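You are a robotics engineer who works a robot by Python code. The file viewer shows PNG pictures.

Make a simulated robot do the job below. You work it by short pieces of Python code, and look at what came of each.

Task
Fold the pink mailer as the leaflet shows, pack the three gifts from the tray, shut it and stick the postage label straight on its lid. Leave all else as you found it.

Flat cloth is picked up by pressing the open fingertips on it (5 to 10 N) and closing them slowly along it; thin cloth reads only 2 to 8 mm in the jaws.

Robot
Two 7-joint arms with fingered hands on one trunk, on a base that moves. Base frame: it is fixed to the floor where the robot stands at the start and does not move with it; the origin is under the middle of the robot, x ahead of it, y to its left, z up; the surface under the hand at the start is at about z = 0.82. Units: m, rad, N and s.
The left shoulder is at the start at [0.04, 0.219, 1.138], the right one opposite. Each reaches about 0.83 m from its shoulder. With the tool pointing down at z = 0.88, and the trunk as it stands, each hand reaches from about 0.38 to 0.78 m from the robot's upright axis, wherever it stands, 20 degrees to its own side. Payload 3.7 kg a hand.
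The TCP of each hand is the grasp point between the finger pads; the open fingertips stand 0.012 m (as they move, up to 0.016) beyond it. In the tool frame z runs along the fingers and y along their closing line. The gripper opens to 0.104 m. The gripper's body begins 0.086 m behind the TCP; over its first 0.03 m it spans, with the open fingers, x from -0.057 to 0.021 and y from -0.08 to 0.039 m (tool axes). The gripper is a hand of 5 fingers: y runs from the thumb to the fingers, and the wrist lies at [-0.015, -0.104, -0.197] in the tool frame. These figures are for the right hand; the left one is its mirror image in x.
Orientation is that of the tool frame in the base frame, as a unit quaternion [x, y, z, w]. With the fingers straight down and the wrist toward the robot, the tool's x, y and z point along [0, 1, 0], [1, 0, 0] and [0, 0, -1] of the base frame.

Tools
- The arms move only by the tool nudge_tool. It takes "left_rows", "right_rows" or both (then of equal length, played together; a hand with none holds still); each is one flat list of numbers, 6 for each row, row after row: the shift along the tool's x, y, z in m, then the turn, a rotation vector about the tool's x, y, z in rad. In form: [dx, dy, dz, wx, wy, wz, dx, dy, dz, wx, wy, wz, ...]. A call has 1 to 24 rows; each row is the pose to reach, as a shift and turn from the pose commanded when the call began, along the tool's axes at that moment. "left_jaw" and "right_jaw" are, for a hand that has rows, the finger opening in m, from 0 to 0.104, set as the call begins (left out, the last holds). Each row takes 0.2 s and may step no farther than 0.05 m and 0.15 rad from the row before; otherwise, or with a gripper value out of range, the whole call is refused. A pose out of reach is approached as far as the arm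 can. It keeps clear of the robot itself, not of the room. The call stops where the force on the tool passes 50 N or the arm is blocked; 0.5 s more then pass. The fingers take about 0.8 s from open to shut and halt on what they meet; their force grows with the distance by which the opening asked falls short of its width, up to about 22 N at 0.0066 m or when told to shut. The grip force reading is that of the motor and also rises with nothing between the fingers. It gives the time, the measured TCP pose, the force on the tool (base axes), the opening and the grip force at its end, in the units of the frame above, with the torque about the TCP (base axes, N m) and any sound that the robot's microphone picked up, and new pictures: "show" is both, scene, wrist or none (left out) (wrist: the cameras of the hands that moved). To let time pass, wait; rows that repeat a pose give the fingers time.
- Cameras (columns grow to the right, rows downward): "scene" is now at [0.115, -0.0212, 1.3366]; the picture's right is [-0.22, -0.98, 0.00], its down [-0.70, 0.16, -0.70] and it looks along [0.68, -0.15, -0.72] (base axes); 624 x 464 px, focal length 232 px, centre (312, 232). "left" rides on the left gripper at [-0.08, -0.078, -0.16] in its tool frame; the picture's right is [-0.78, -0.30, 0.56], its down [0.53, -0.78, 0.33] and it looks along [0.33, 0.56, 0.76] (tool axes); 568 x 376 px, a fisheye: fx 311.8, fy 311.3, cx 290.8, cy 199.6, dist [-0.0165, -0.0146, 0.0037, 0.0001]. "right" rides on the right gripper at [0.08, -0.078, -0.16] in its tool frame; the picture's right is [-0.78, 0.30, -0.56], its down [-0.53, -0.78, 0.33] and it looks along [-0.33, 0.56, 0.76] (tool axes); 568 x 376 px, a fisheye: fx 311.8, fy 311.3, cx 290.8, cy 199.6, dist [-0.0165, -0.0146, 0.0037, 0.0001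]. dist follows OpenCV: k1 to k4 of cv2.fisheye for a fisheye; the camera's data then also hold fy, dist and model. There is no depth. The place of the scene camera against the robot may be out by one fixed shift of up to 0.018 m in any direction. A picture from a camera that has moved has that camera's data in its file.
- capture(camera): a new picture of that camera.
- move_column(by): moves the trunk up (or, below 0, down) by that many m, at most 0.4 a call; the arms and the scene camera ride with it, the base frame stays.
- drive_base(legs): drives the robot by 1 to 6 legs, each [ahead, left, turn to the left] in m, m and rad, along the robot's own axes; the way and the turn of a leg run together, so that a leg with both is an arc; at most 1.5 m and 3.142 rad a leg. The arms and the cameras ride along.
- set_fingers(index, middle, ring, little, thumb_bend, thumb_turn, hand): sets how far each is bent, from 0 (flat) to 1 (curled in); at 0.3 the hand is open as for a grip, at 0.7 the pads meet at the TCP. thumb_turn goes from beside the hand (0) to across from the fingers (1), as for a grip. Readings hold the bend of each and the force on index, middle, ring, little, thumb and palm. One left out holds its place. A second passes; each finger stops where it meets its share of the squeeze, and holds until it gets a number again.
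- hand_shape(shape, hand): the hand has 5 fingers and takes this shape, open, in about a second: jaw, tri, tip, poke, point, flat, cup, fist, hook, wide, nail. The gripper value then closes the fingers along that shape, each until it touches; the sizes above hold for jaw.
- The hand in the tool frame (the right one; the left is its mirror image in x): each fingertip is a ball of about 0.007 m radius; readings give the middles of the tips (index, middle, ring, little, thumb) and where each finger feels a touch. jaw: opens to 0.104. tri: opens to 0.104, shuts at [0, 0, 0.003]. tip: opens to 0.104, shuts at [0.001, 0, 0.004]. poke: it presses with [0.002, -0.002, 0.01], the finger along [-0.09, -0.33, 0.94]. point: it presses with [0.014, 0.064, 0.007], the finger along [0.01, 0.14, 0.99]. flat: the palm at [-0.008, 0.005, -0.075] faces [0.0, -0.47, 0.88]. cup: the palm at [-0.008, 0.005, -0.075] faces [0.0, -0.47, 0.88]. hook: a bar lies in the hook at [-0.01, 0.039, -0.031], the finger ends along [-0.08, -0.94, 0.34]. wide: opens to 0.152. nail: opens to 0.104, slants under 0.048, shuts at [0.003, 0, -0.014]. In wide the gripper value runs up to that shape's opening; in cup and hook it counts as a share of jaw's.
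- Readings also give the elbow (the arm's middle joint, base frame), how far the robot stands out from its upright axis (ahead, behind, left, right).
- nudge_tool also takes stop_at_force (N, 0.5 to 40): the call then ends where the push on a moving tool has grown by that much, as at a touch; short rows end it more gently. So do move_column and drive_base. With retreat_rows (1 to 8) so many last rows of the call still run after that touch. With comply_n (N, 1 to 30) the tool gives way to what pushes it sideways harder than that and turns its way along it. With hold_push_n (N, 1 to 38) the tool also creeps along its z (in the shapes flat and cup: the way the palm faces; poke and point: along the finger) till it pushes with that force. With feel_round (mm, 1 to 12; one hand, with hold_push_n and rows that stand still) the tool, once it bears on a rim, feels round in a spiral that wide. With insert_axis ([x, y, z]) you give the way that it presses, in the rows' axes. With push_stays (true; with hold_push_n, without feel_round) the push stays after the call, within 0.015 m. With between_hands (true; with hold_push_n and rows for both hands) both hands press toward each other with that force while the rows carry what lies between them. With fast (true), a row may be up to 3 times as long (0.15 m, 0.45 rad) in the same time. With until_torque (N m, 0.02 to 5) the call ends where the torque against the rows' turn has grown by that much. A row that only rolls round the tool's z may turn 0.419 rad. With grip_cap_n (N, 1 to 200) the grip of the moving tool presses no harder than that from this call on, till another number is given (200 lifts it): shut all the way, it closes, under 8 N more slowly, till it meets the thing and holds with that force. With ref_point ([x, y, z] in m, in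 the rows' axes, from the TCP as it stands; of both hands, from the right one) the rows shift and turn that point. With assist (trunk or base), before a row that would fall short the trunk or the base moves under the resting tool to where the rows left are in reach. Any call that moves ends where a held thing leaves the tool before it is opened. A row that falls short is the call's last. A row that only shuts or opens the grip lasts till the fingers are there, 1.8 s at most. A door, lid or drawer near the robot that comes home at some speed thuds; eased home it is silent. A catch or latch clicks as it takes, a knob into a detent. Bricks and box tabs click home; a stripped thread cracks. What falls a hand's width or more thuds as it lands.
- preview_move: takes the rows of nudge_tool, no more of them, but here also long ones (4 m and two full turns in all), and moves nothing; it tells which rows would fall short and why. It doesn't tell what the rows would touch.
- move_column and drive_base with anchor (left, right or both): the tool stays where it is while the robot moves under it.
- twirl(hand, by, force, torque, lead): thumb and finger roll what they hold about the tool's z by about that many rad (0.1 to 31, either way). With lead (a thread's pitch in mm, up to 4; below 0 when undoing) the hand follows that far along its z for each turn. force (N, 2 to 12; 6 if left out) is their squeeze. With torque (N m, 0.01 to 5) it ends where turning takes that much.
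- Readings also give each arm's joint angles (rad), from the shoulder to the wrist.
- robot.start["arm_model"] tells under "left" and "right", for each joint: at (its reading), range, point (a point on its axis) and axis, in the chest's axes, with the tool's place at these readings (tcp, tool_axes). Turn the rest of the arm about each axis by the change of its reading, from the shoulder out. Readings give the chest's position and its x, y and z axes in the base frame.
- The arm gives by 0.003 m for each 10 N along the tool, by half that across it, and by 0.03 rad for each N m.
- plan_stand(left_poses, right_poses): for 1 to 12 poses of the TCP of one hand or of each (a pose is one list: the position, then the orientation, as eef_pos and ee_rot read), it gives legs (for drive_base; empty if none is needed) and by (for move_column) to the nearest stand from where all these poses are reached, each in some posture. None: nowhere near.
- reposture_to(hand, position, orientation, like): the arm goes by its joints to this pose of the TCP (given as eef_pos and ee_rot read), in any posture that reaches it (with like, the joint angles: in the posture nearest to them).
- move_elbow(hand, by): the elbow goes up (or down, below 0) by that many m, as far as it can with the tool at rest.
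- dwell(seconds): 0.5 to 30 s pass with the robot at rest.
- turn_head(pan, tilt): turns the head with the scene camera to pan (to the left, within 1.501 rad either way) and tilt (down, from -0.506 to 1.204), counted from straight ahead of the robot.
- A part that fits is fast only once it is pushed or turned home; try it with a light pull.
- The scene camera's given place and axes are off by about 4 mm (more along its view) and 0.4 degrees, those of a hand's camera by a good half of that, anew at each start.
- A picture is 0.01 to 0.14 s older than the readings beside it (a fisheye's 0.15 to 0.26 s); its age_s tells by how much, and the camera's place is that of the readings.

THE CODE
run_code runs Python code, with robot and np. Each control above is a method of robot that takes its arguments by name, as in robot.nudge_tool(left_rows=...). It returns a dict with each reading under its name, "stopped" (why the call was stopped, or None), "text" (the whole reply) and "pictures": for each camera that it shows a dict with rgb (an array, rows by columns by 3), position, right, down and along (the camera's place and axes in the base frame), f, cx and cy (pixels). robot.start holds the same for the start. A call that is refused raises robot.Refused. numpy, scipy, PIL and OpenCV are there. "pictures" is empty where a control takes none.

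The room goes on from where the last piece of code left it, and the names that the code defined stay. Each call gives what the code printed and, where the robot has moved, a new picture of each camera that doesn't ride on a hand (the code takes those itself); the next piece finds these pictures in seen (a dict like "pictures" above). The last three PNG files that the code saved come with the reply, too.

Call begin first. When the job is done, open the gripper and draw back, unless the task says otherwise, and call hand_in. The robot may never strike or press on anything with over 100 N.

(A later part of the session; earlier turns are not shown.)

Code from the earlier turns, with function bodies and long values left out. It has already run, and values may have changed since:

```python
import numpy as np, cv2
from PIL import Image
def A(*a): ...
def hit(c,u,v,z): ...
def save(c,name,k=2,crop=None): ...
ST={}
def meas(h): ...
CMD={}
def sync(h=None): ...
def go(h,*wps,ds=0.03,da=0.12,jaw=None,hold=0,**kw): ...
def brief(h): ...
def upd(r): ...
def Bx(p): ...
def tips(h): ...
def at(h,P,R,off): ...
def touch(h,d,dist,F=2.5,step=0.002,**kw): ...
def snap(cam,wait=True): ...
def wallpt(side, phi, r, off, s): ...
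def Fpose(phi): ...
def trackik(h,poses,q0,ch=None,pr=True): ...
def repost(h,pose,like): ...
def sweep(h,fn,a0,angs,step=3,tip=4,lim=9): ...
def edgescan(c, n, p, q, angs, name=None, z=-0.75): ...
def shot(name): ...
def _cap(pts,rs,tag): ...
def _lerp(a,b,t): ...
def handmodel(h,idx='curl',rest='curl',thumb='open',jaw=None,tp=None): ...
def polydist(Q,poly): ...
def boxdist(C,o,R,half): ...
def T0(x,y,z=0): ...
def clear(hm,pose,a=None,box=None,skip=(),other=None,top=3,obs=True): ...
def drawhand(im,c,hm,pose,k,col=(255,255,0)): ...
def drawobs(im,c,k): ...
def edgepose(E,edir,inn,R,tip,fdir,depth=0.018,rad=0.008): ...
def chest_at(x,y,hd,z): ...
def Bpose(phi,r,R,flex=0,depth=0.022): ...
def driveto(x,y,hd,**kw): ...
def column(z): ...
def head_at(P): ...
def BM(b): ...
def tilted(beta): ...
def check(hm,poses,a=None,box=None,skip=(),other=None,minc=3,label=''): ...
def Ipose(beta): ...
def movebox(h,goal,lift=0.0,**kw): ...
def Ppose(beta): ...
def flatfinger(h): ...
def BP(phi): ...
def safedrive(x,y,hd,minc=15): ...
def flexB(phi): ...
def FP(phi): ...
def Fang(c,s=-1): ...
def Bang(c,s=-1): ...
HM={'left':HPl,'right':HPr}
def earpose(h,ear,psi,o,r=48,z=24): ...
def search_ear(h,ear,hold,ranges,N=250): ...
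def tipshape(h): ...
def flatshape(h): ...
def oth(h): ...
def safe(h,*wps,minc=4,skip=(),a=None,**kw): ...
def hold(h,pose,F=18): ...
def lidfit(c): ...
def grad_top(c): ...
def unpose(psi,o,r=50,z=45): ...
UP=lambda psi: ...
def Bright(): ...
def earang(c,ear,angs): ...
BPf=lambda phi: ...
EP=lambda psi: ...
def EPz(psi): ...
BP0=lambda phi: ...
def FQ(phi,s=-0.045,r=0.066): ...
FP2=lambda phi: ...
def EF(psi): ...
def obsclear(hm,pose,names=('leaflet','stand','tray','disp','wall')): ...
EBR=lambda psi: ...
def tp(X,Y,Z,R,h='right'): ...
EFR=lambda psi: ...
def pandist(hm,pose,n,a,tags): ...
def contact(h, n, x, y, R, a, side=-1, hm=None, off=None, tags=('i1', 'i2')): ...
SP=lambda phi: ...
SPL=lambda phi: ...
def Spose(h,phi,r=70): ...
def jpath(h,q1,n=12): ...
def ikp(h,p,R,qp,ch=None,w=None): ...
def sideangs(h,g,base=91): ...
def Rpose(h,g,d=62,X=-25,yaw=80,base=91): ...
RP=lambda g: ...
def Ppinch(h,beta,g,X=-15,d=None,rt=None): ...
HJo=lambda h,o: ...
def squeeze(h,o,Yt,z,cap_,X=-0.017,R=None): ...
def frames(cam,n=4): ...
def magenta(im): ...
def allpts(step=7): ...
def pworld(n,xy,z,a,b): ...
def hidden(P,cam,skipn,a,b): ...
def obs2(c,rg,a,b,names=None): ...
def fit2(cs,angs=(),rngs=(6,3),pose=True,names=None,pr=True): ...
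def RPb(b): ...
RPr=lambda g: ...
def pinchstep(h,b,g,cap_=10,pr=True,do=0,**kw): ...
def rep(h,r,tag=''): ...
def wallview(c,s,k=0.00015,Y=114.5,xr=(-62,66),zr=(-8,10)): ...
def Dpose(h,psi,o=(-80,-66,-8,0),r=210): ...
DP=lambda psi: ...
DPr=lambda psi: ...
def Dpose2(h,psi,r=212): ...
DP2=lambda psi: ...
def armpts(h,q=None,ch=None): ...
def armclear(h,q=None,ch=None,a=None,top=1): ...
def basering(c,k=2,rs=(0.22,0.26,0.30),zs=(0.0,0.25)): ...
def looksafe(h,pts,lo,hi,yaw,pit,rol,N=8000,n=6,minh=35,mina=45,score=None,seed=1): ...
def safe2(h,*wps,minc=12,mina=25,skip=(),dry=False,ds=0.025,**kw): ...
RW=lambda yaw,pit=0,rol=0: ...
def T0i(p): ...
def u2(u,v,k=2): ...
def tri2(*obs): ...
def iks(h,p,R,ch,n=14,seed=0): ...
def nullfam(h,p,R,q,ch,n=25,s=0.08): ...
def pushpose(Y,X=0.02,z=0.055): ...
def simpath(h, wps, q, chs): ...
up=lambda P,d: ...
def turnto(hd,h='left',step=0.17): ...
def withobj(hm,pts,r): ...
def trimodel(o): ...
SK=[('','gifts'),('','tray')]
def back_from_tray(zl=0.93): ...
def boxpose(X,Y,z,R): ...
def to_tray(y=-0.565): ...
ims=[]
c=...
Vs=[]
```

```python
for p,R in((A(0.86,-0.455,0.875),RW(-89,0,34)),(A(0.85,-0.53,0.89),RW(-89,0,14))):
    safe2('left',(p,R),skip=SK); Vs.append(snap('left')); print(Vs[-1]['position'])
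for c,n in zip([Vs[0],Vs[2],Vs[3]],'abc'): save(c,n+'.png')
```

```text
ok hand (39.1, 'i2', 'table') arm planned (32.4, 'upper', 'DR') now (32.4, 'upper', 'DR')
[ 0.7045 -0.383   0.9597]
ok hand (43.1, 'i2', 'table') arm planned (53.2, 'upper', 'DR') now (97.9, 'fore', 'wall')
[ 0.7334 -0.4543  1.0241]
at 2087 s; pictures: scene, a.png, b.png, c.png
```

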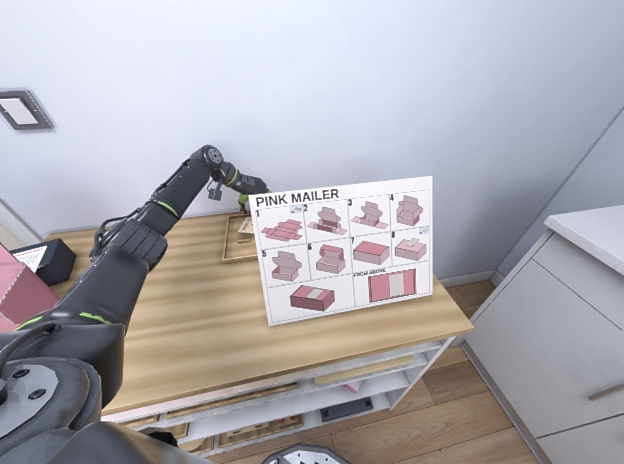

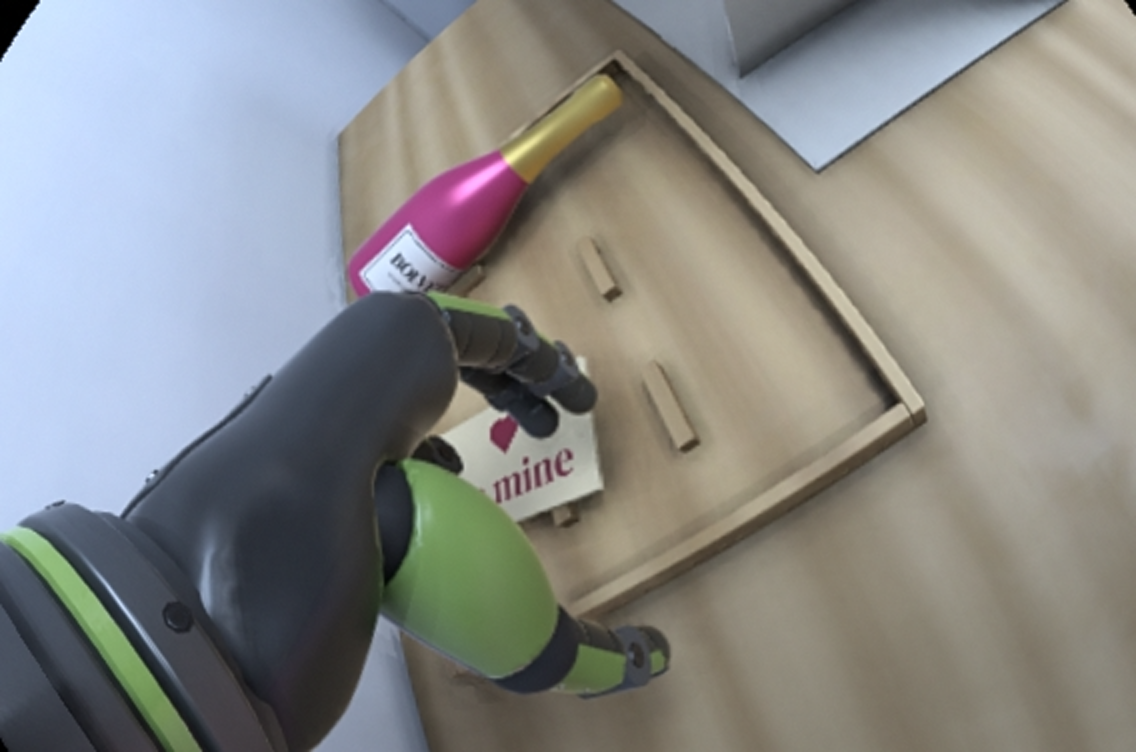

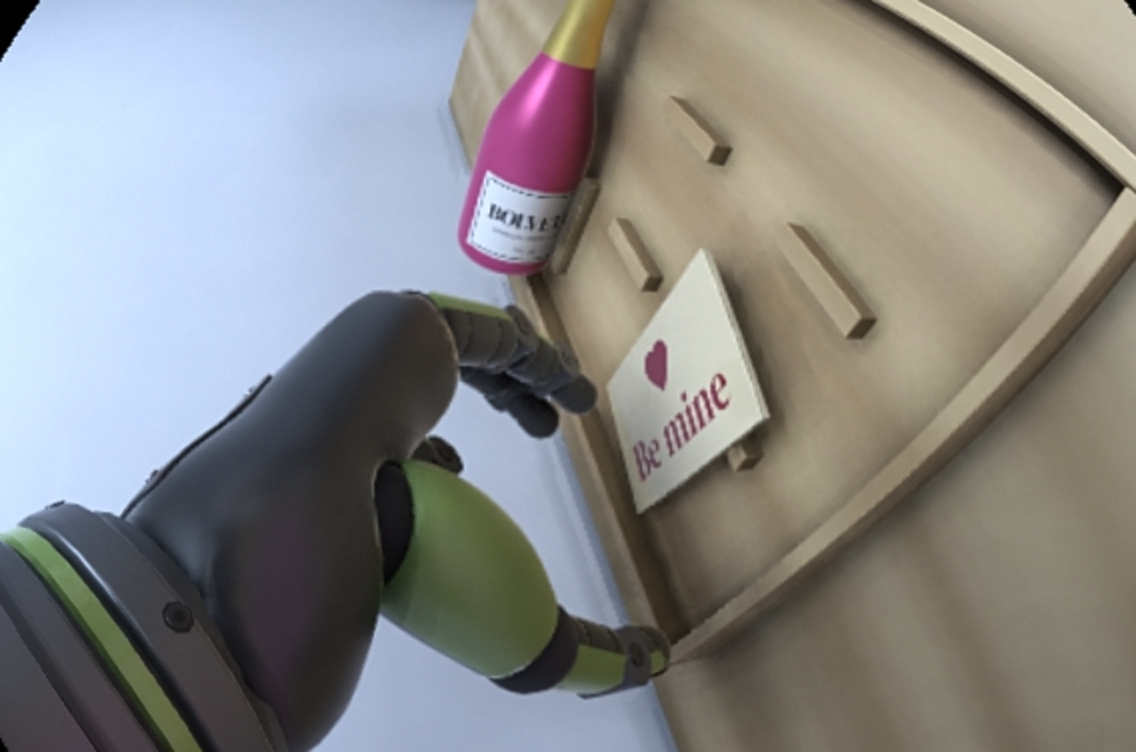

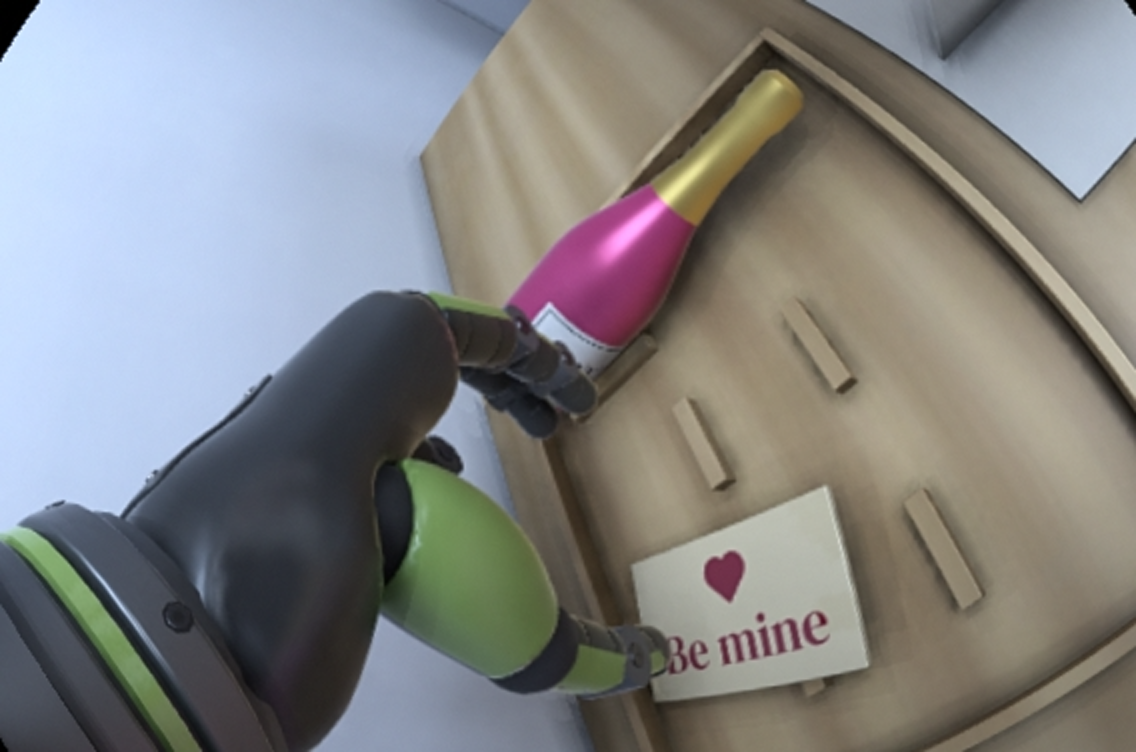

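```python
V0,V1,V2,V3=Vs
pts={'nearR':[(V0,584,356),(V2,702,249),(V3,826,486)],'nearL':[(V0,601,488),(V2,765,417),(V3,868,666)],'farR':[(V2,607,388),(V3,631,564)],'farL':[(V2,636,511),(V3,656,701)],
'heart':[(V2,657,363),(V3,724,575)],'nearrail L top':[(V0,686,443),(V2,855,325),(V3,969,602)],'nearrail L bot':[(V0,689,449),(V2,863,331),(V3,972,605)],'farrail L top':[(V0,562,519),(V2,739,461),(V3,813,691)],
'stand':[(V0,818,172),(V3,1081,202)],'chocrail far L':[(V2,647,280),(V3,720,481)]}
PT={}
for k,o in pts.items():
    p,e=tri2(*o); print(k,p,e); PT[k]=p
save(V2,'a.png',k=7,crop=(290,100,450,270))
```

```text
nearR [ 0.7956 -0.5102  0.841 ] [0.0024, 0.0014, 0.0011]
nearL [ 0.808  -0.4535  0.8405] [0.0018, 0.0011, 0.001]
farR [ 0.8927 -0.5325  0.8273] [0.0004, 0.0004]
farL [ 0.9001 -0.4743  0.8315] [0.0004, 0.0004]
heart [ 0.8464 -0.5058  0.8362] [0.0006, 0.0006]
nearrail L top [ 0.7731 -0.456   0.8318] [0.0019, 0.0014, 0.001]
nearrail L bot [ 0.7736 -0.4547  0.829 ] [0.0018, 0.0014, 0.0007]
farrail L top [ 0.8321 -0.4539  0.8335] [0.0018, 0.0012, 0.0012]
stand [ 0.6663 -0.5404  0.8154] [0.0001, 0.0001]
chocrail far L [ 0.835  -0.5386  0.8323] [0.0002, 0.0002]
at 2087 s; pictures: a.png
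```

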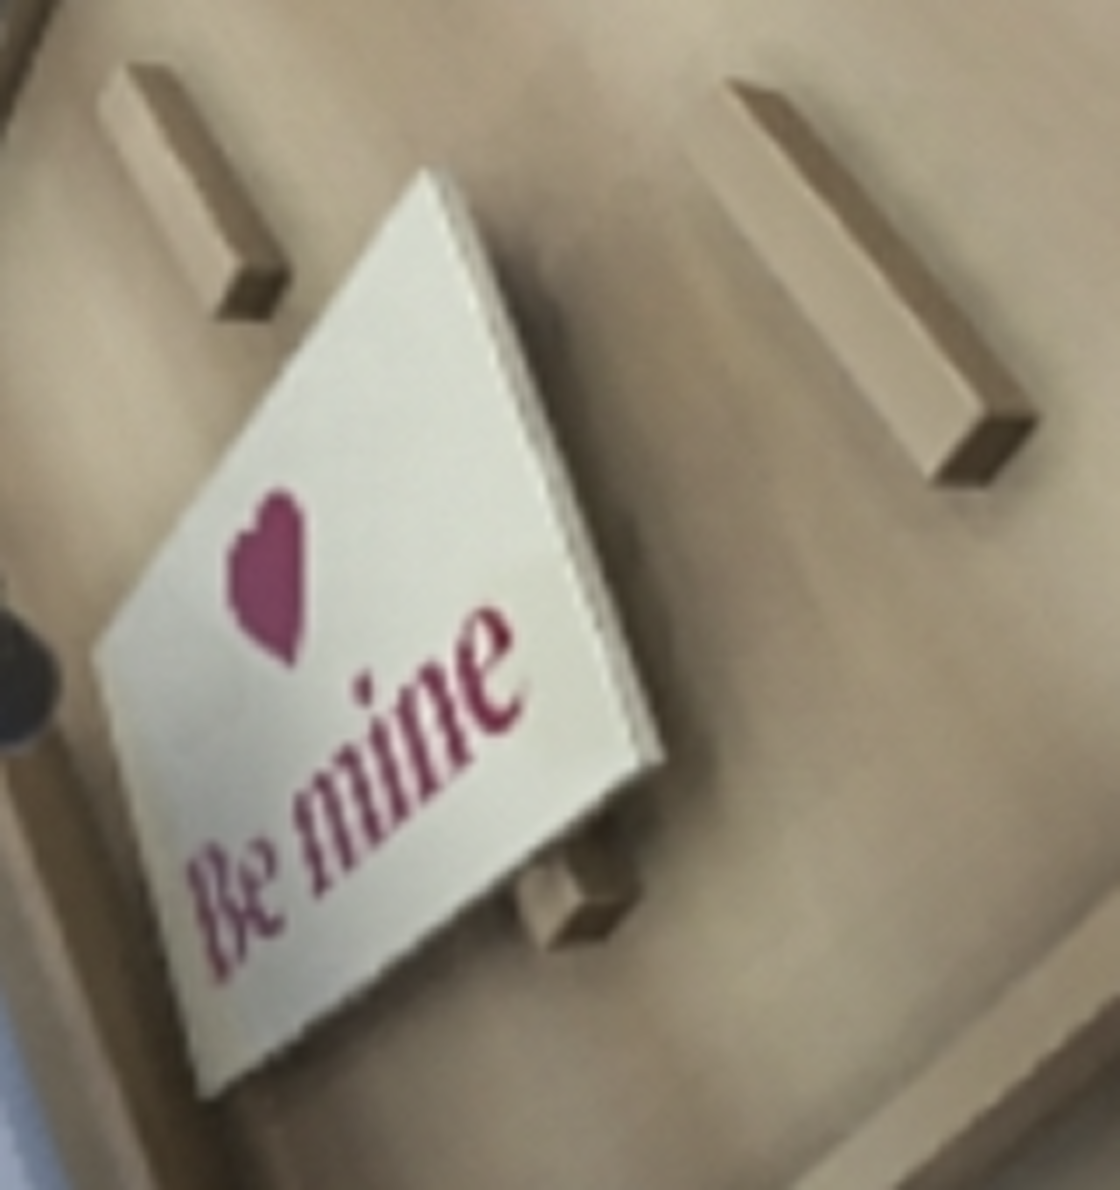

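```python
upd(robot.hand_shape(shape='tip',hand='left')); go('left',CMD['left'],jaw=0.02,hold=5,quiet=True,grip_cap_n=19); print(ST['left_fingertips'])
HM['left']=handmodel('left',idx='jaw',rest='jaw',thumb='jaw',jaw=0.02,tp=ST['left_fingertips'])
Rq=RW(-100,-8,12)
def probe(x,y,zexp,R=None):
    R=Rq if R is None else R; off=np.array(ST['left_fingertips'][0])
    safe2('left',at(None,A(x,y,zexp+0.03),R,off),skip=SK,minc=5)
    go('left',at(None,A(x,y,zexp+0.007+0.007),R,off),ds=0.006,quiet=True)
    r=touch('left',[0,0,-1],0.014,F=1.2,step=0.0006,quiet=True,soft=True); upd(robot.dwell(seconds=0.5)); t=tips('left'); print('probe',t[0],'top',round(t[0][2]-0.007,4),'thumb',t[4],brief('left')[-90:])
    sync('left'); go('left',CMD['left'][0]+A(0,0,0.022),quiet=True,soft=True); return t[0]
pa=probe(0.868,-0.497,0.834)
pb=probe(0.837,-0.484,0.838)
```

```text
[[0.0004, 0.0176, 0.0038], [0.0085, -0.0037, -0.0469], [0.0251, -0.0075, -0.0552], [0.0366, -0.0081, -0.062], [-0.0002, -0.0186, 0.0031]]
hand (36.7, 'i2', 'table') arm (59.8, 'fore', 'wall') left hand would fall short: row 1 (row 1: the arm is stretched; short by 0.006 m and 0.017 rad; no clear posture reaches the last pose from here; it does with the base 0.1 m ahead and 0.0 to the left; it does with the tool turned by [-0.052, -0.262, -0.035] rad about the base axes; with assist the robot looks for a place from which the rows are in reach)
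Traceback (most recent call last):
  File "code201", line 10, in <module>
    pa=probe(0.868,-0.497,0.834)
  File "code201", line 6, in probe
    safe2('left',at(None,A(x,y,zexp+0.03),R,off),skip=SK,minc=5)
    ~~~~~^^^^^^^^^^^^^^^^^^^^^^^^^^^^^^^^^^^^^^^^^^^^^^^^^^^^^^^
  File "code162", line 12, in safe2
    raise Fault('not safe')
Fault: not safe
at 2091 s; pictures: scene
```

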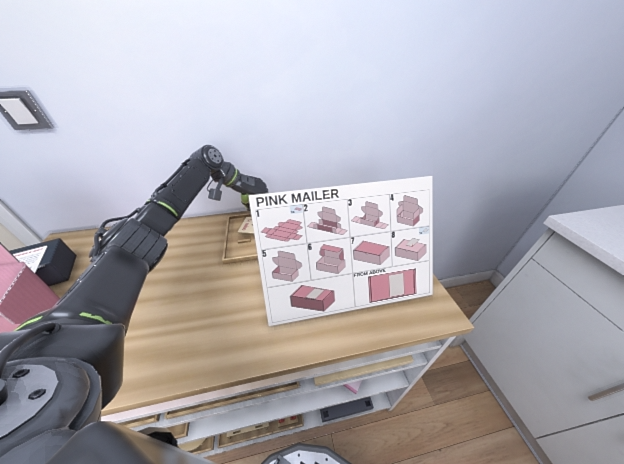

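```python
Rq=RW(-90,-8,18)
pa=probe(0.868,-0.497,0.834)
pb=probe(0.837,-0.484,0.838)
pc=probe(0.773,-0.475,0.835)
pd=probe(0.80,-0.555,0.827)
```

```text
ok hand (36.7, 'i2', 'table') arm planned (91.3, 'fore', 'wall') now (93.9, 'fore', 'wall')
L p=[ 0.8662 -0.4812  0.8477] err=[-0.2 -1.1  7.8] ang=0.006 F=[0.2, 0.0, 1.4] T=[0.0, -0.01, 0.01] open=0.0192 ff=[0.1, 0.1, 0.0, 0.0, 0.0, 0.1]
  >> ['stopped in row 16 (left hand): FORCEhe tool got']
probe [ 0.8677 -0.498   0.8419] top 0.8349 thumb [ 0.8672 -0.4622  0.8474] 2, -0.02, -0.01] open=0.0192 ff=[0.1, 0.1, 0.0, 0.1, 0.0, 0.1] meanF=[-0.22, -0.03, -0.06]
ok hand (38.7, 'i2', 'table') arm planned (75.9, 'upper', 'DR') now (73.5, 'upper', 'DR')
L p=[ 0.8357 -0.4673  0.8521] err=[ 0.3 -0.2  8.2] ang=0.004 F=[-0.7, -0.8, -0.4] T=[0.01, -0.03, 0.02] open=0.0202 ff=[0.1, 0.0, 0.1, 0.0, 0.0, 0.0]
  >> ['stopped in row 12 (left hand): FORCEhe tool got']
probe [ 0.8369 -0.4832  0.8455] top 0.8385 thumb [ 0.836  -0.4475  0.851 ] -0.01, 0.01, 0.02] open=0.0202 ff=[1.0, 0.0, 0.0, 0.0, 0.0, 0.0] meanF=[-0.19, -0.18, 1.1]
hand (37.7, 'i2', 'table') arm (22.1, 'upper', 'DR') every row is in reach
Traceback (most recent call last):
  File "code202", line 4, in <module>
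    pc=probe(0.773,-0.475,0.835)
  File "code201", line 6, in probe
    safe2('left',at(None,A(x,y,zexp+0.03),R,off),skip=SK,minc=5)
    ~~~~~^^^^^^^^^^^^^^^^^^^^^^^^^^^^^^^^^^^^^^^^^^^^^^^^^^^^^^^
  File "code162", line 12, in safe2
    raise Fault('not safe')
Fault: not safe
at 2104 s; pictures: scene
```

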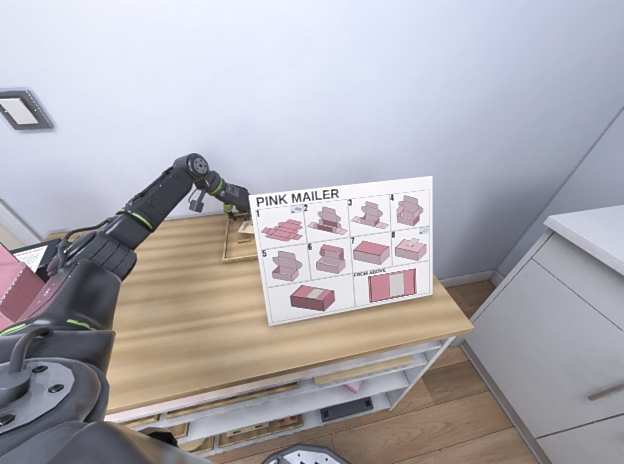

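```python
go('left',CMD['left'],jaw=0.074,hold=5,quiet=True); tp=np.array(ST['left_fingertips']); print(tp)
HM['left']=handmodel('left',idx='jaw',rest='jaw',thumb='jaw',jaw=0.074,tp=tp)
Rg=RW(-102.8,2,6); mid=A(0,0,0.0037)
cg=A(0.8118,-0.4842,0.840)
P=at(None,cg,Rg,mid)
safe2('left',(P[0]+A(0,0,0.03),Rg),skip=SK)
go('left',(P[0]+A(0,0,0.01),Rg),ds=0.005,quiet=True); 
r=go('left',P,ds=0.002,stop_at_force=1.5,hold=2)
c=snap('left'); save(c,'a.png'); print(tips('left')[[0,4]])
```

```text
[[ 0.0004  0.044   0.0049]
 [ 0.0081 -0.0034 -0.0475]
 [ 0.0251 -0.0075 -0.0552]
 [ 0.0366 -0.0081 -0.062 ]
 [ 0.0003 -0.045   0.0033]]
ok hand (37.2, 'i2', 'table') arm planned (79.4, 'fore', 'wall') now (79.6, 'fore', 'wall')
L p=[ 0.811  -0.4836  0.8449] err=[-0.5  0.4  1.2] ang=0.003 F=[0.3, 0.2, 0.3] T=[-0.03, -0.04, -0.02] open=0.0754 ff=[0.0, 0.0, 0.1, 0.0, 0.0, 0.0] meanF=[0.37, -0.26, 0.07]
[[ 0.8021 -0.5268  0.8414]
 [ 0.8215 -0.44    0.8401]]
at 2111 s; pictures: scene, a.png
```

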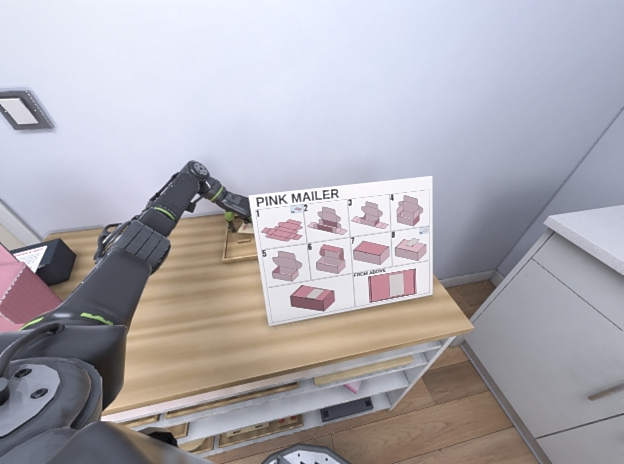

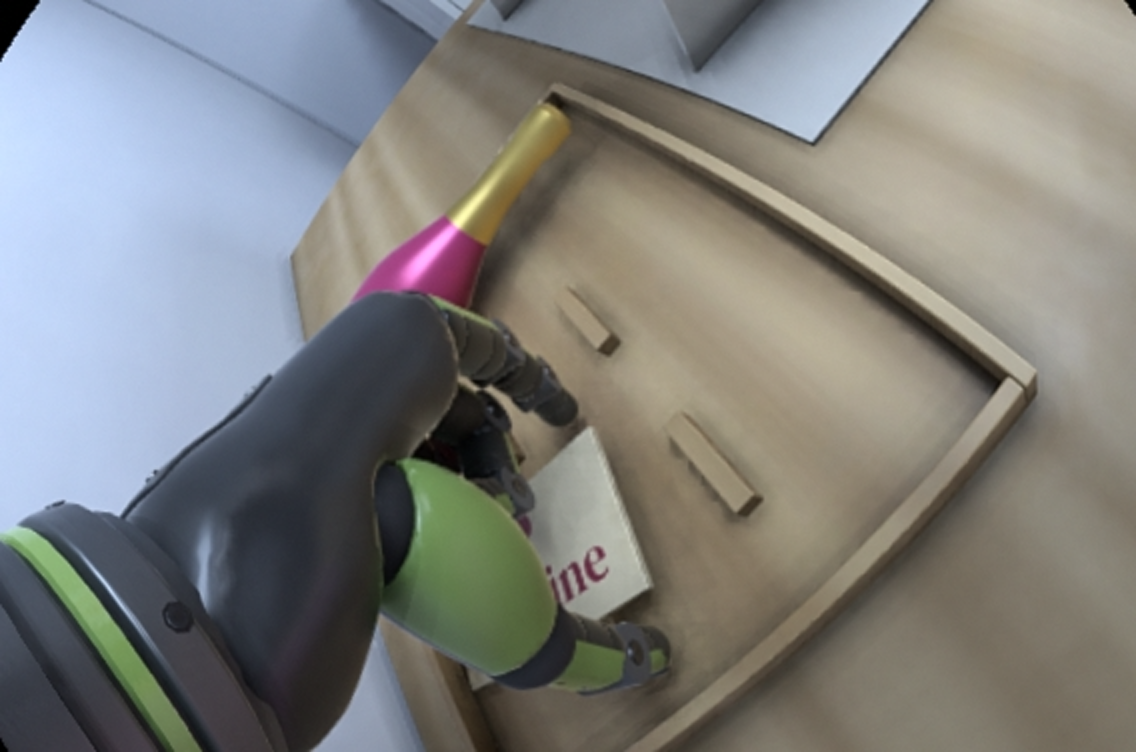

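```python
p,R=meas('left')
for u,v in((591,426),(651,588)): print((hit(c,*u2(u,v),0.840)-p)@R)
go('left',CMD['left'][0]-A(0,0,0.0007),quiet=True,hold=1)
ims=[]
for j in(0.065,0.054):
    r=go('left',CMD['left'],jaw=j,hold=5,soft=True,grip_cap_n=4); c=snap('left'); print(tips('left')[[0,4]]); ims.append(cv2.resize(c['rgb'][150:376,210:400],None,fx=4,fy=4,interpolation=cv2.INTER_CUBIC))
Image.fromarray(np.hstack(ims)).save('a.png')
```

```text
[-0.0105  0.0294  0.0047]
[-0.0108 -0.0294  0.0027]
L p=[ 0.81   -0.4845  0.8427] err=[-1.5 -0.5 -0.3] ang=0.003 F=[-0.3, 0.1, -0.1] T=[-0.03, -0.04, 0.02] open=0.0667 ff=[0.1, 0.0, 0.0, 0.0, 0.0, 0.0] meanF=[-0.04, -0.11, 0.1]
[[ 0.8014 -0.5239  0.8397]
 [ 0.8191 -0.4446  0.8378]]
L p=[ 0.81   -0.4845  0.8428] err=[-1.5 -0.5 -0.2] ang=0.003 F=[-0.4, 0.7, -0.1] T=[0.0, 0.03, 0.0] open=0.0572 ff=[3.0, 0.0, 0.1, 0.0, 3.0, 0.1] meanF=[-0.03, 0.21, 0.09]
  >> ['left: [[-0.0009, 0.0291, 0.0038], -, -, -, [0.0008, -0.0311, 0.003]]']
[[ 0.8019 -0.5175  0.8401]
 [ 0.8179 -0.4489  0.8391]]
at 2116 s; pictures: scene, a.png
```

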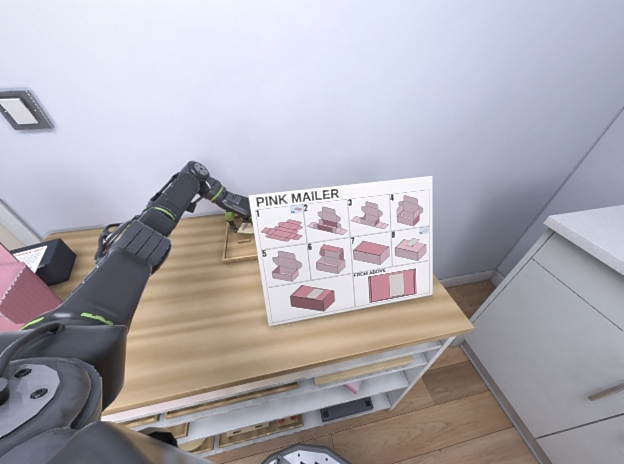

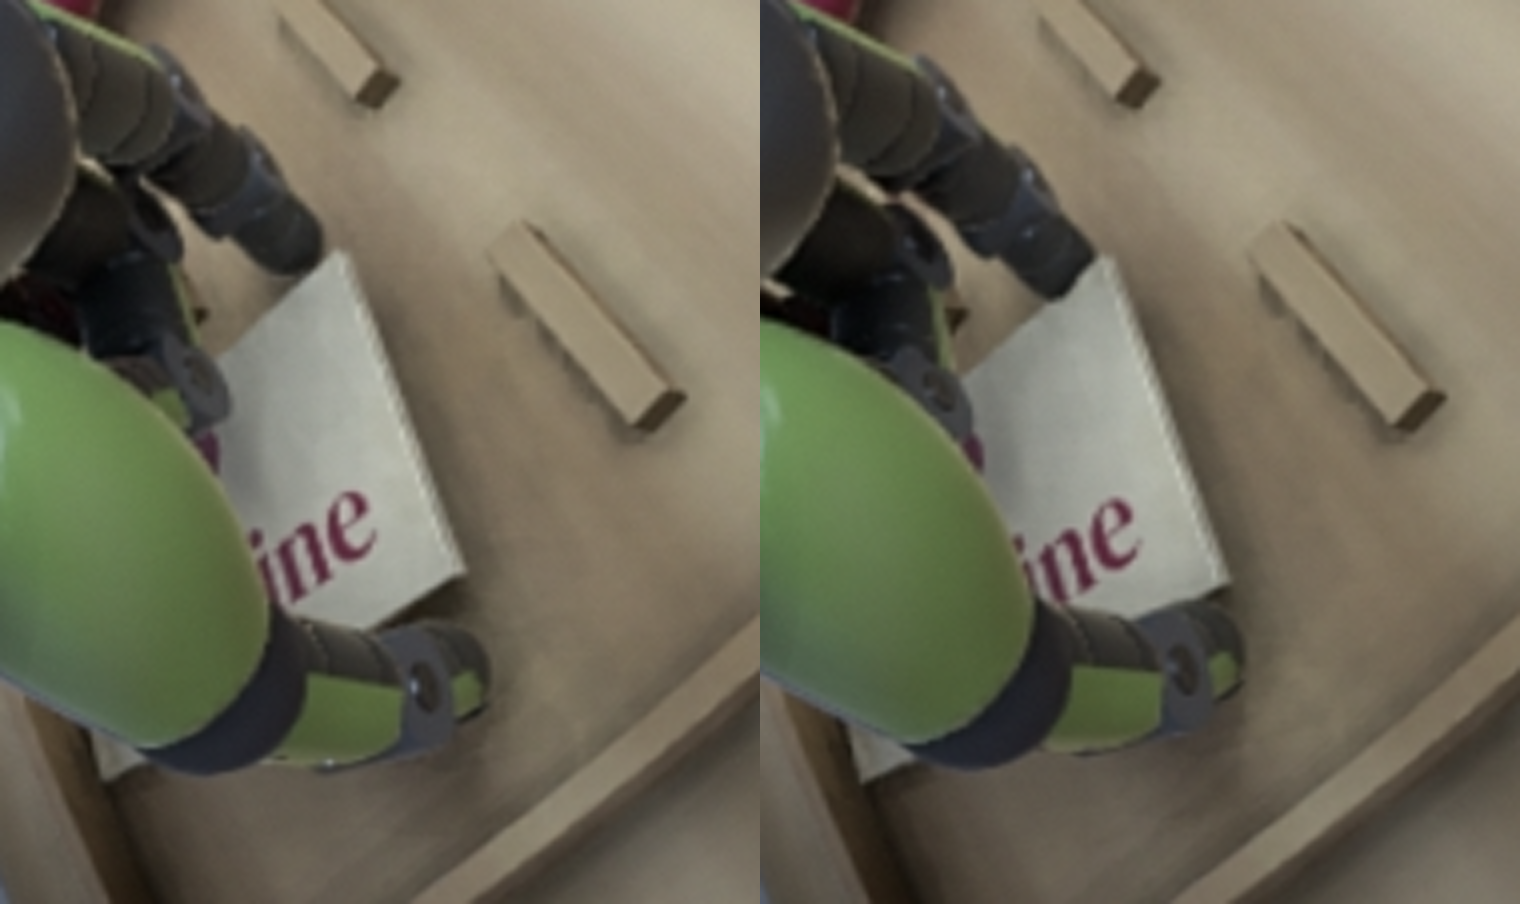

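```python
ims=[]
r=go('left',CMD['left'][0]+A(0,0,0.02),ds=0.003,soft=True)
c=snap('left'); ims.append(cv2.resize(c['rgb'][150:376,210:400],None,fx=4,fy=4,interpolation=cv2.INTER_CUBIC))
upd(robot.dwell(seconds=6)); print(brief('left'))
c=snap('left'); ims.append(cv2.resize(c['rgb'][150:376,210:400],None,fx=4,fy=4,interpolation=cv2.INTER_CUBIC))
Image.fromarray(np.hstack(ims)).save('a.png'); head_at(A(0.82,-0.48,0.85)); save(snap('scene'),'b.png',k=6,crop=(250,170,390,290))
```

```text
L p=[ 0.81   -0.4847  0.8636] err=[-1.5 -0.7  0.6] ang=0.003 F=[-0.3, 0.0, 0.3] T=[-0.01, 0.01, 0.0] open=0.0572 ff=[2.9, 0.0, 0.0, 0.0, 3.0, 0.0]
  >> ['left: [[-0.0013, 0.0296, 0.0038], -, -, -, [-0.0004, -0.0306, 0.0027]]']
L p=[ 0.8101 -0.4848  0.8636] err=[-1.4 -0.8  0.6] ang=0.003 F=[-0.5, -0.1, 0.2] T=[0.05, -0.01, -0.02] open=0.0572 ff=[3.0, 0.0, 0.0, 0.1, 3.0, 0.1] meanF=[-0.08, -0.13, -0.12]
at 2126 s; pictures: scene, a.png, b.png
```

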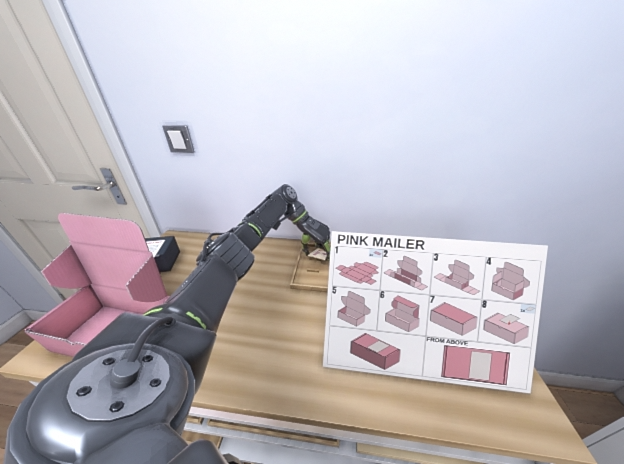

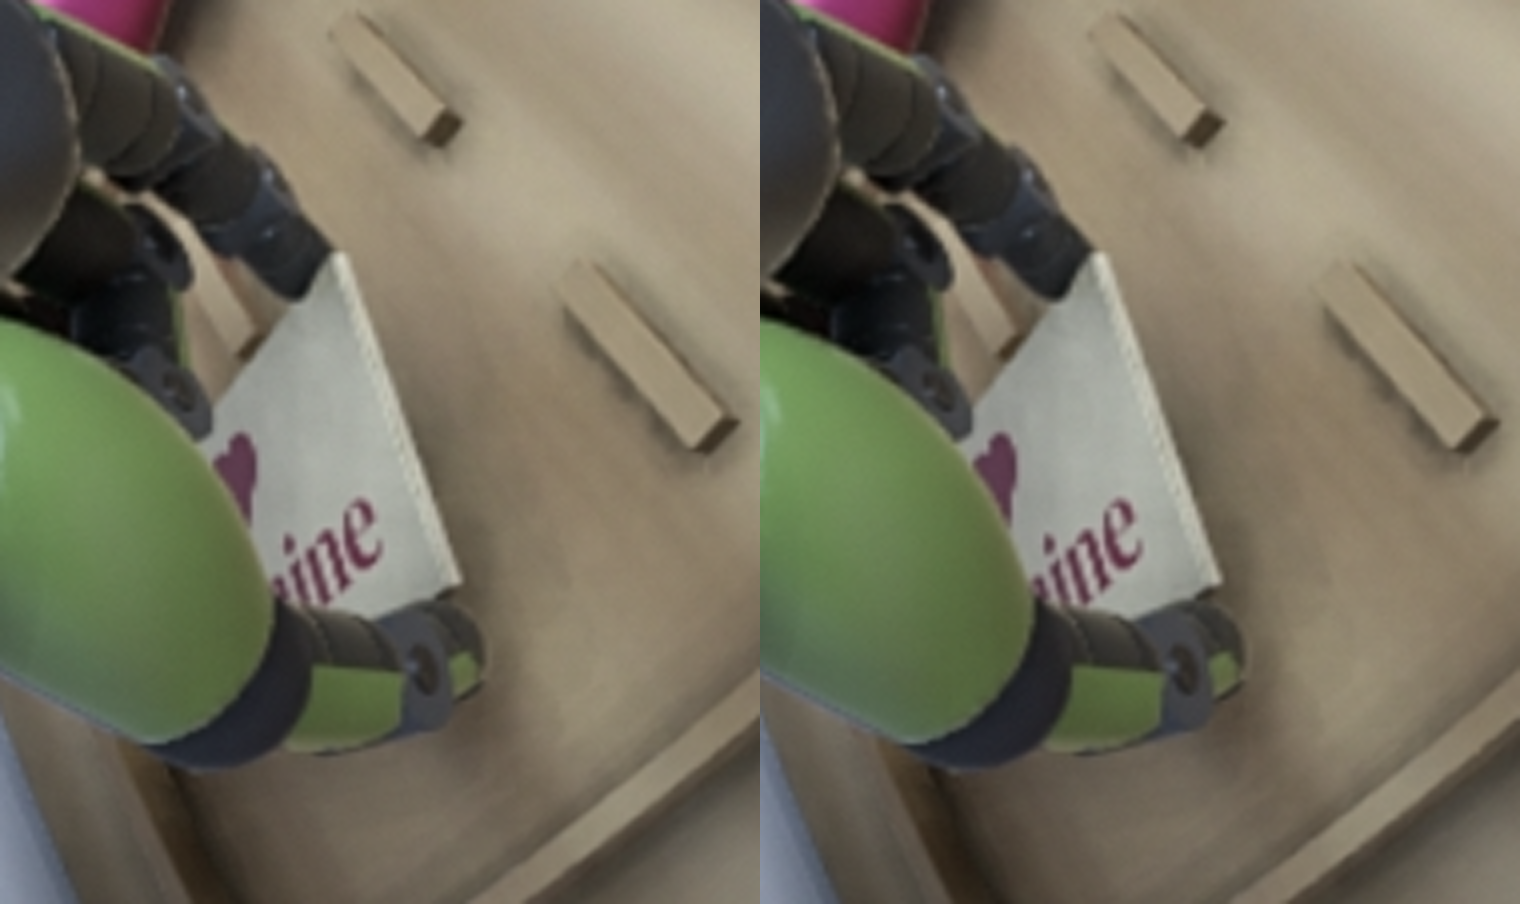

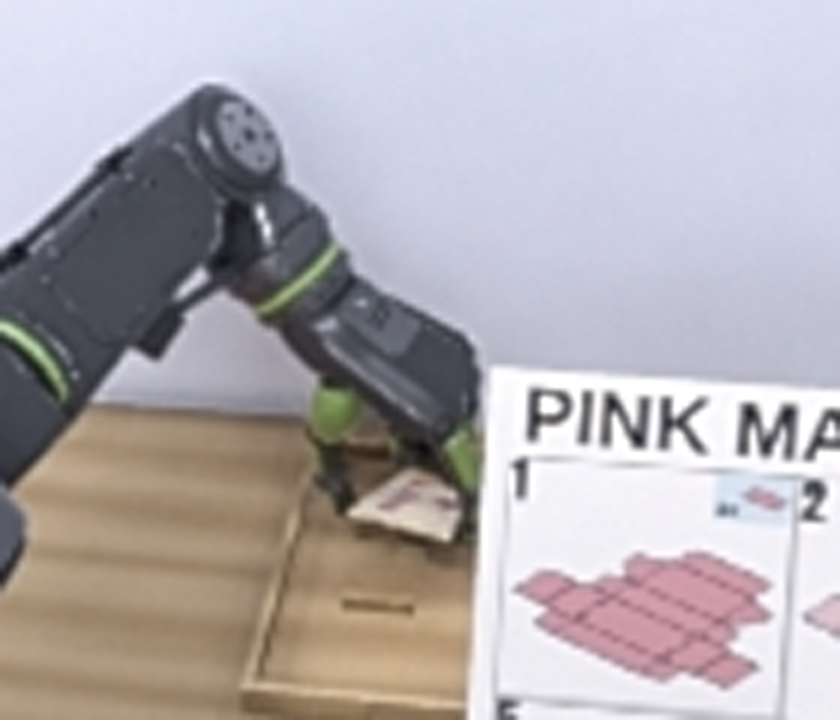

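```python
ims=[]
r=go('left',(A(0.825,-0.487,0.90),Rg),ds=0.004,soft=True)
r=go('left',(A(0.835,-0.487,0.945),RW(-100,2,8)),ds=0.004,soft=True)
c=snap('left'); ims.append(cv2.resize(c['rgb'][150:376,210:400],None,fx=4,fy=4,interpolation=cv2.INTER_CUBIC))
upd(robot.dwell(seconds=8)); print(brief('left'))
c=snap('left'); ims.append(cv2.resize(c['rgb'][150:376,210:400],None,fx=4,fy=4,interpolation=cv2.INTER_CUBIC))
Image.fromarray(np.hstack(ims)).save('a.png'); save(snap('scene'),'b.png',k=6,crop=(250,160,390,280))
```

```text
L p=[ 0.8236 -0.4883  0.8994] err=[-1.4 -1.3 -0.6] ang=0.002 F=[-1.4, 0.3, -0.7] T=[-0.04, 0.04, -0.04] open=0.0572 ff=[3.0, 0.0, 0.0, 0.0, 2.9, 0.0]
  >> ['left: [[-0.0018, 0.0293, 0.004], -, -, -, [-0.0001, -0.0321, 0.0027]]']
L p=[ 0.8354 -0.4898  0.945 ] err=[ 0.4 -2.8  0. ] ang=0.005 F=[-0.2, -0.7, -0.8] T=[0.01, 0.02, 0.03] open=0.0572 ff=[2.9, 0.0, 0.1, 0.0, 2.9, 0.0]
  >> ['left: [[-0.0011, 0.0288, 0.0046], -, -, -, [0.0002, -0.0319, 0.0027]]']
L p=[ 0.8354 -0.4897  0.9447] err=[ 0.4 -2.7 -0.3] ang=0.005 F=[-0.7, -0.1, -0.2] T=[0.01, 0.01, -0.02] open=0.0572 ff=[3.0, 0.0, 0.0, 0.0, 2.9, 0.0] meanF=[-0.07, -0.02, -0.01]
at 2141 s; pictures: scene, a.png, b.png
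```

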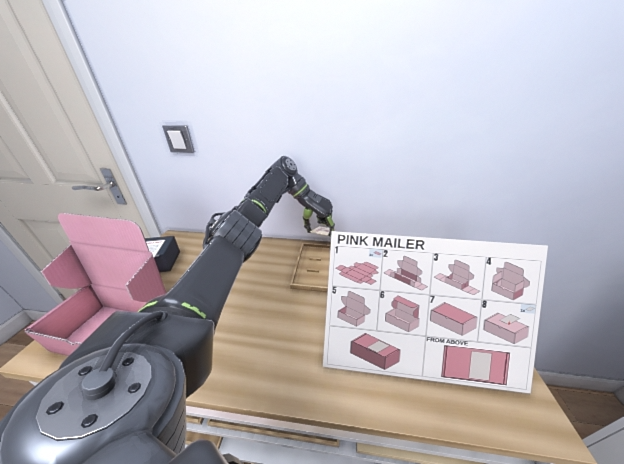

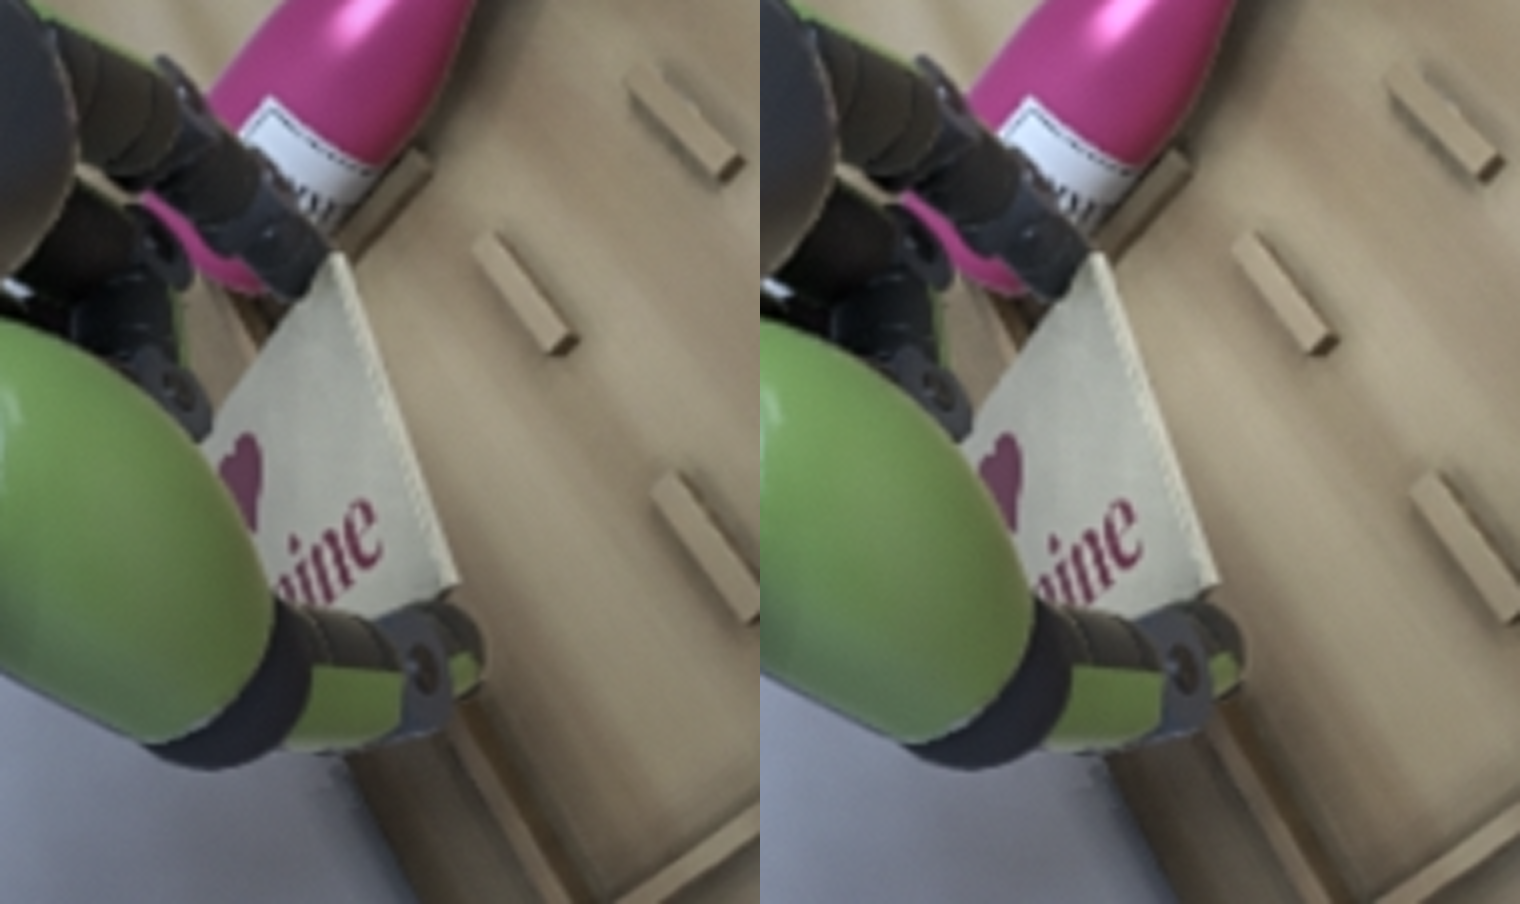

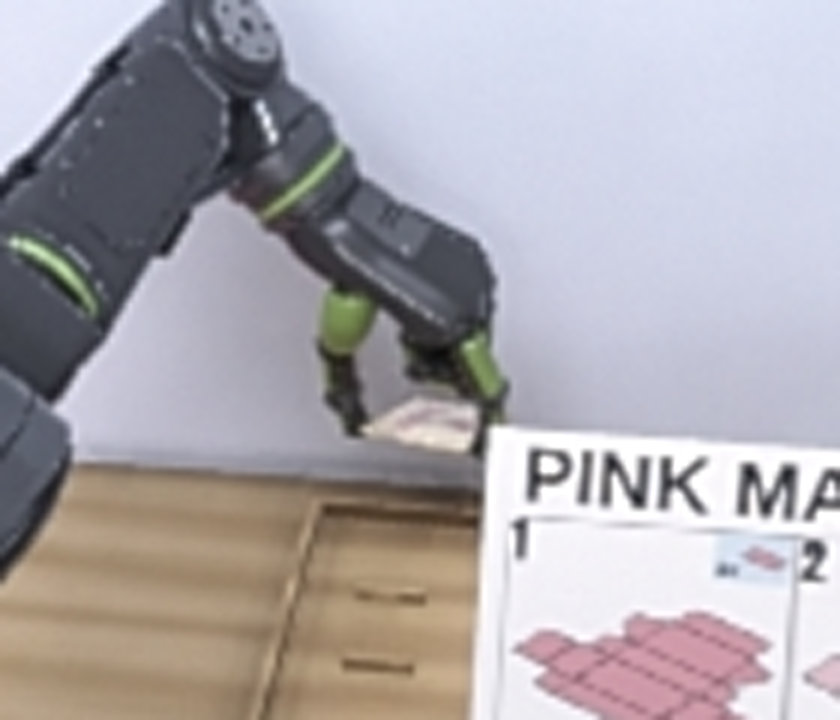

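```python
HM['left']=withobj(handmodel('left',idx='jaw',rest='jaw',thumb='jaw',jaw=0.057,tp=ST['left_fingertips']),[(s*np.cos(.5),y,0.0035+s*np.sin(.5)) for s in np.linspace(-0.008,0.088,12) for y in(-0.028,0,0.028)],0.003)
r=upd(robot.move_column(by=0.04,anchor='left')); sync(); print(ST['chest position'],r['stopped'],brief('left'))
back_from_tray(0.945)
print(brief('left'),ST['left_joint angles'])
c=snap('left'); save(c,'a.png')
```

```text
[0.0792, -0.5617, 1.1753] None L p=[ 0.834  -0.4886  0.943 ] err=[0. 0. 0.] ang=0.000 F=[-0.1, 0.5, 0.0] T=[-0.02, 0.01, 0.02] open=0.0572 ff=[3.0, 0.1, 0.1, 0.0, 2.9, 0.0]
ok hand (39.0, 'obj', 'wall') arm planned (56.1, 'upper', 'T') now (54.0, 'upper', 'T')
[0.0775, -0.5633, -0.481] [ 0.797  -0.4733  0.9447] [ 1.02  0.85 -0.58  1.06  1.43 -1.35 -1.05] (74.7, 'upper', 'DR') None ['left: [[-0.0004, 0.029, 0.0042], -, -, -, [0.0, -0.0308, 0.0035]]']
[0.0783, -0.56, -0.331] [ 0.7952 -0.4757  0.9459] [ 1.18  0.59 -0.66  0.84  1.36 -1.36 -1.14] (103.9, 'upper', 'DR') None ['left: [[-0.0018, 0.0284, 0.0033], -, -, -, [0.0005, -0.031, 0.0022]]']
ok hand (32.0, 'obj', 'gifts') arm planned (37.4, 'upper', 'DR') now (36.0, 'upper', 'DR')
[0.0774, -0.5633, -0.162] [ 0.7451 -0.4518  0.9581] [ 1.11  0.54 -0.7   1.17  1.22 -1.31 -0.78] (61.6, 'upper', 'DR') None ['left: [[-0.0007, 0.0287, 0.0037], -, -, -, [0.0003, -0.0312, 0.0029]]']
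[0.0798, -0.5622, 0.005] [ 0.7461 -0.4485  0.9577] [ 1.22  0.27 -0.76  0.91  1.2  -1.28 -0.91] (97.6, 'upper', 'DR') None ['left: [[-0.0016, 0.0293, 0.0041], -, -, -, [-0.0001, -0.0313, 0.0031]]']
ok hand (46.3, 'obj', 'gifts') arm planned (61.7, 'upper', 'DR') now (105.6, 'upper', 'F')
L p=[ 0.534  -0.3409  1.0007] err=[-0.4 -0.4  0.3] ang=0.001 F=[-0.1, 0.2, 0.3] T=[0.03, 0.04, 0.0] open=0.0572 ff=[3.0, 0.0, 0.0, 0.0, 3.0, 0.0] [0.836, 0.822, -0.562, 2.189, 0.862, -1.724, 0.621]
at 2161 s; pictures: scene, a.png
```

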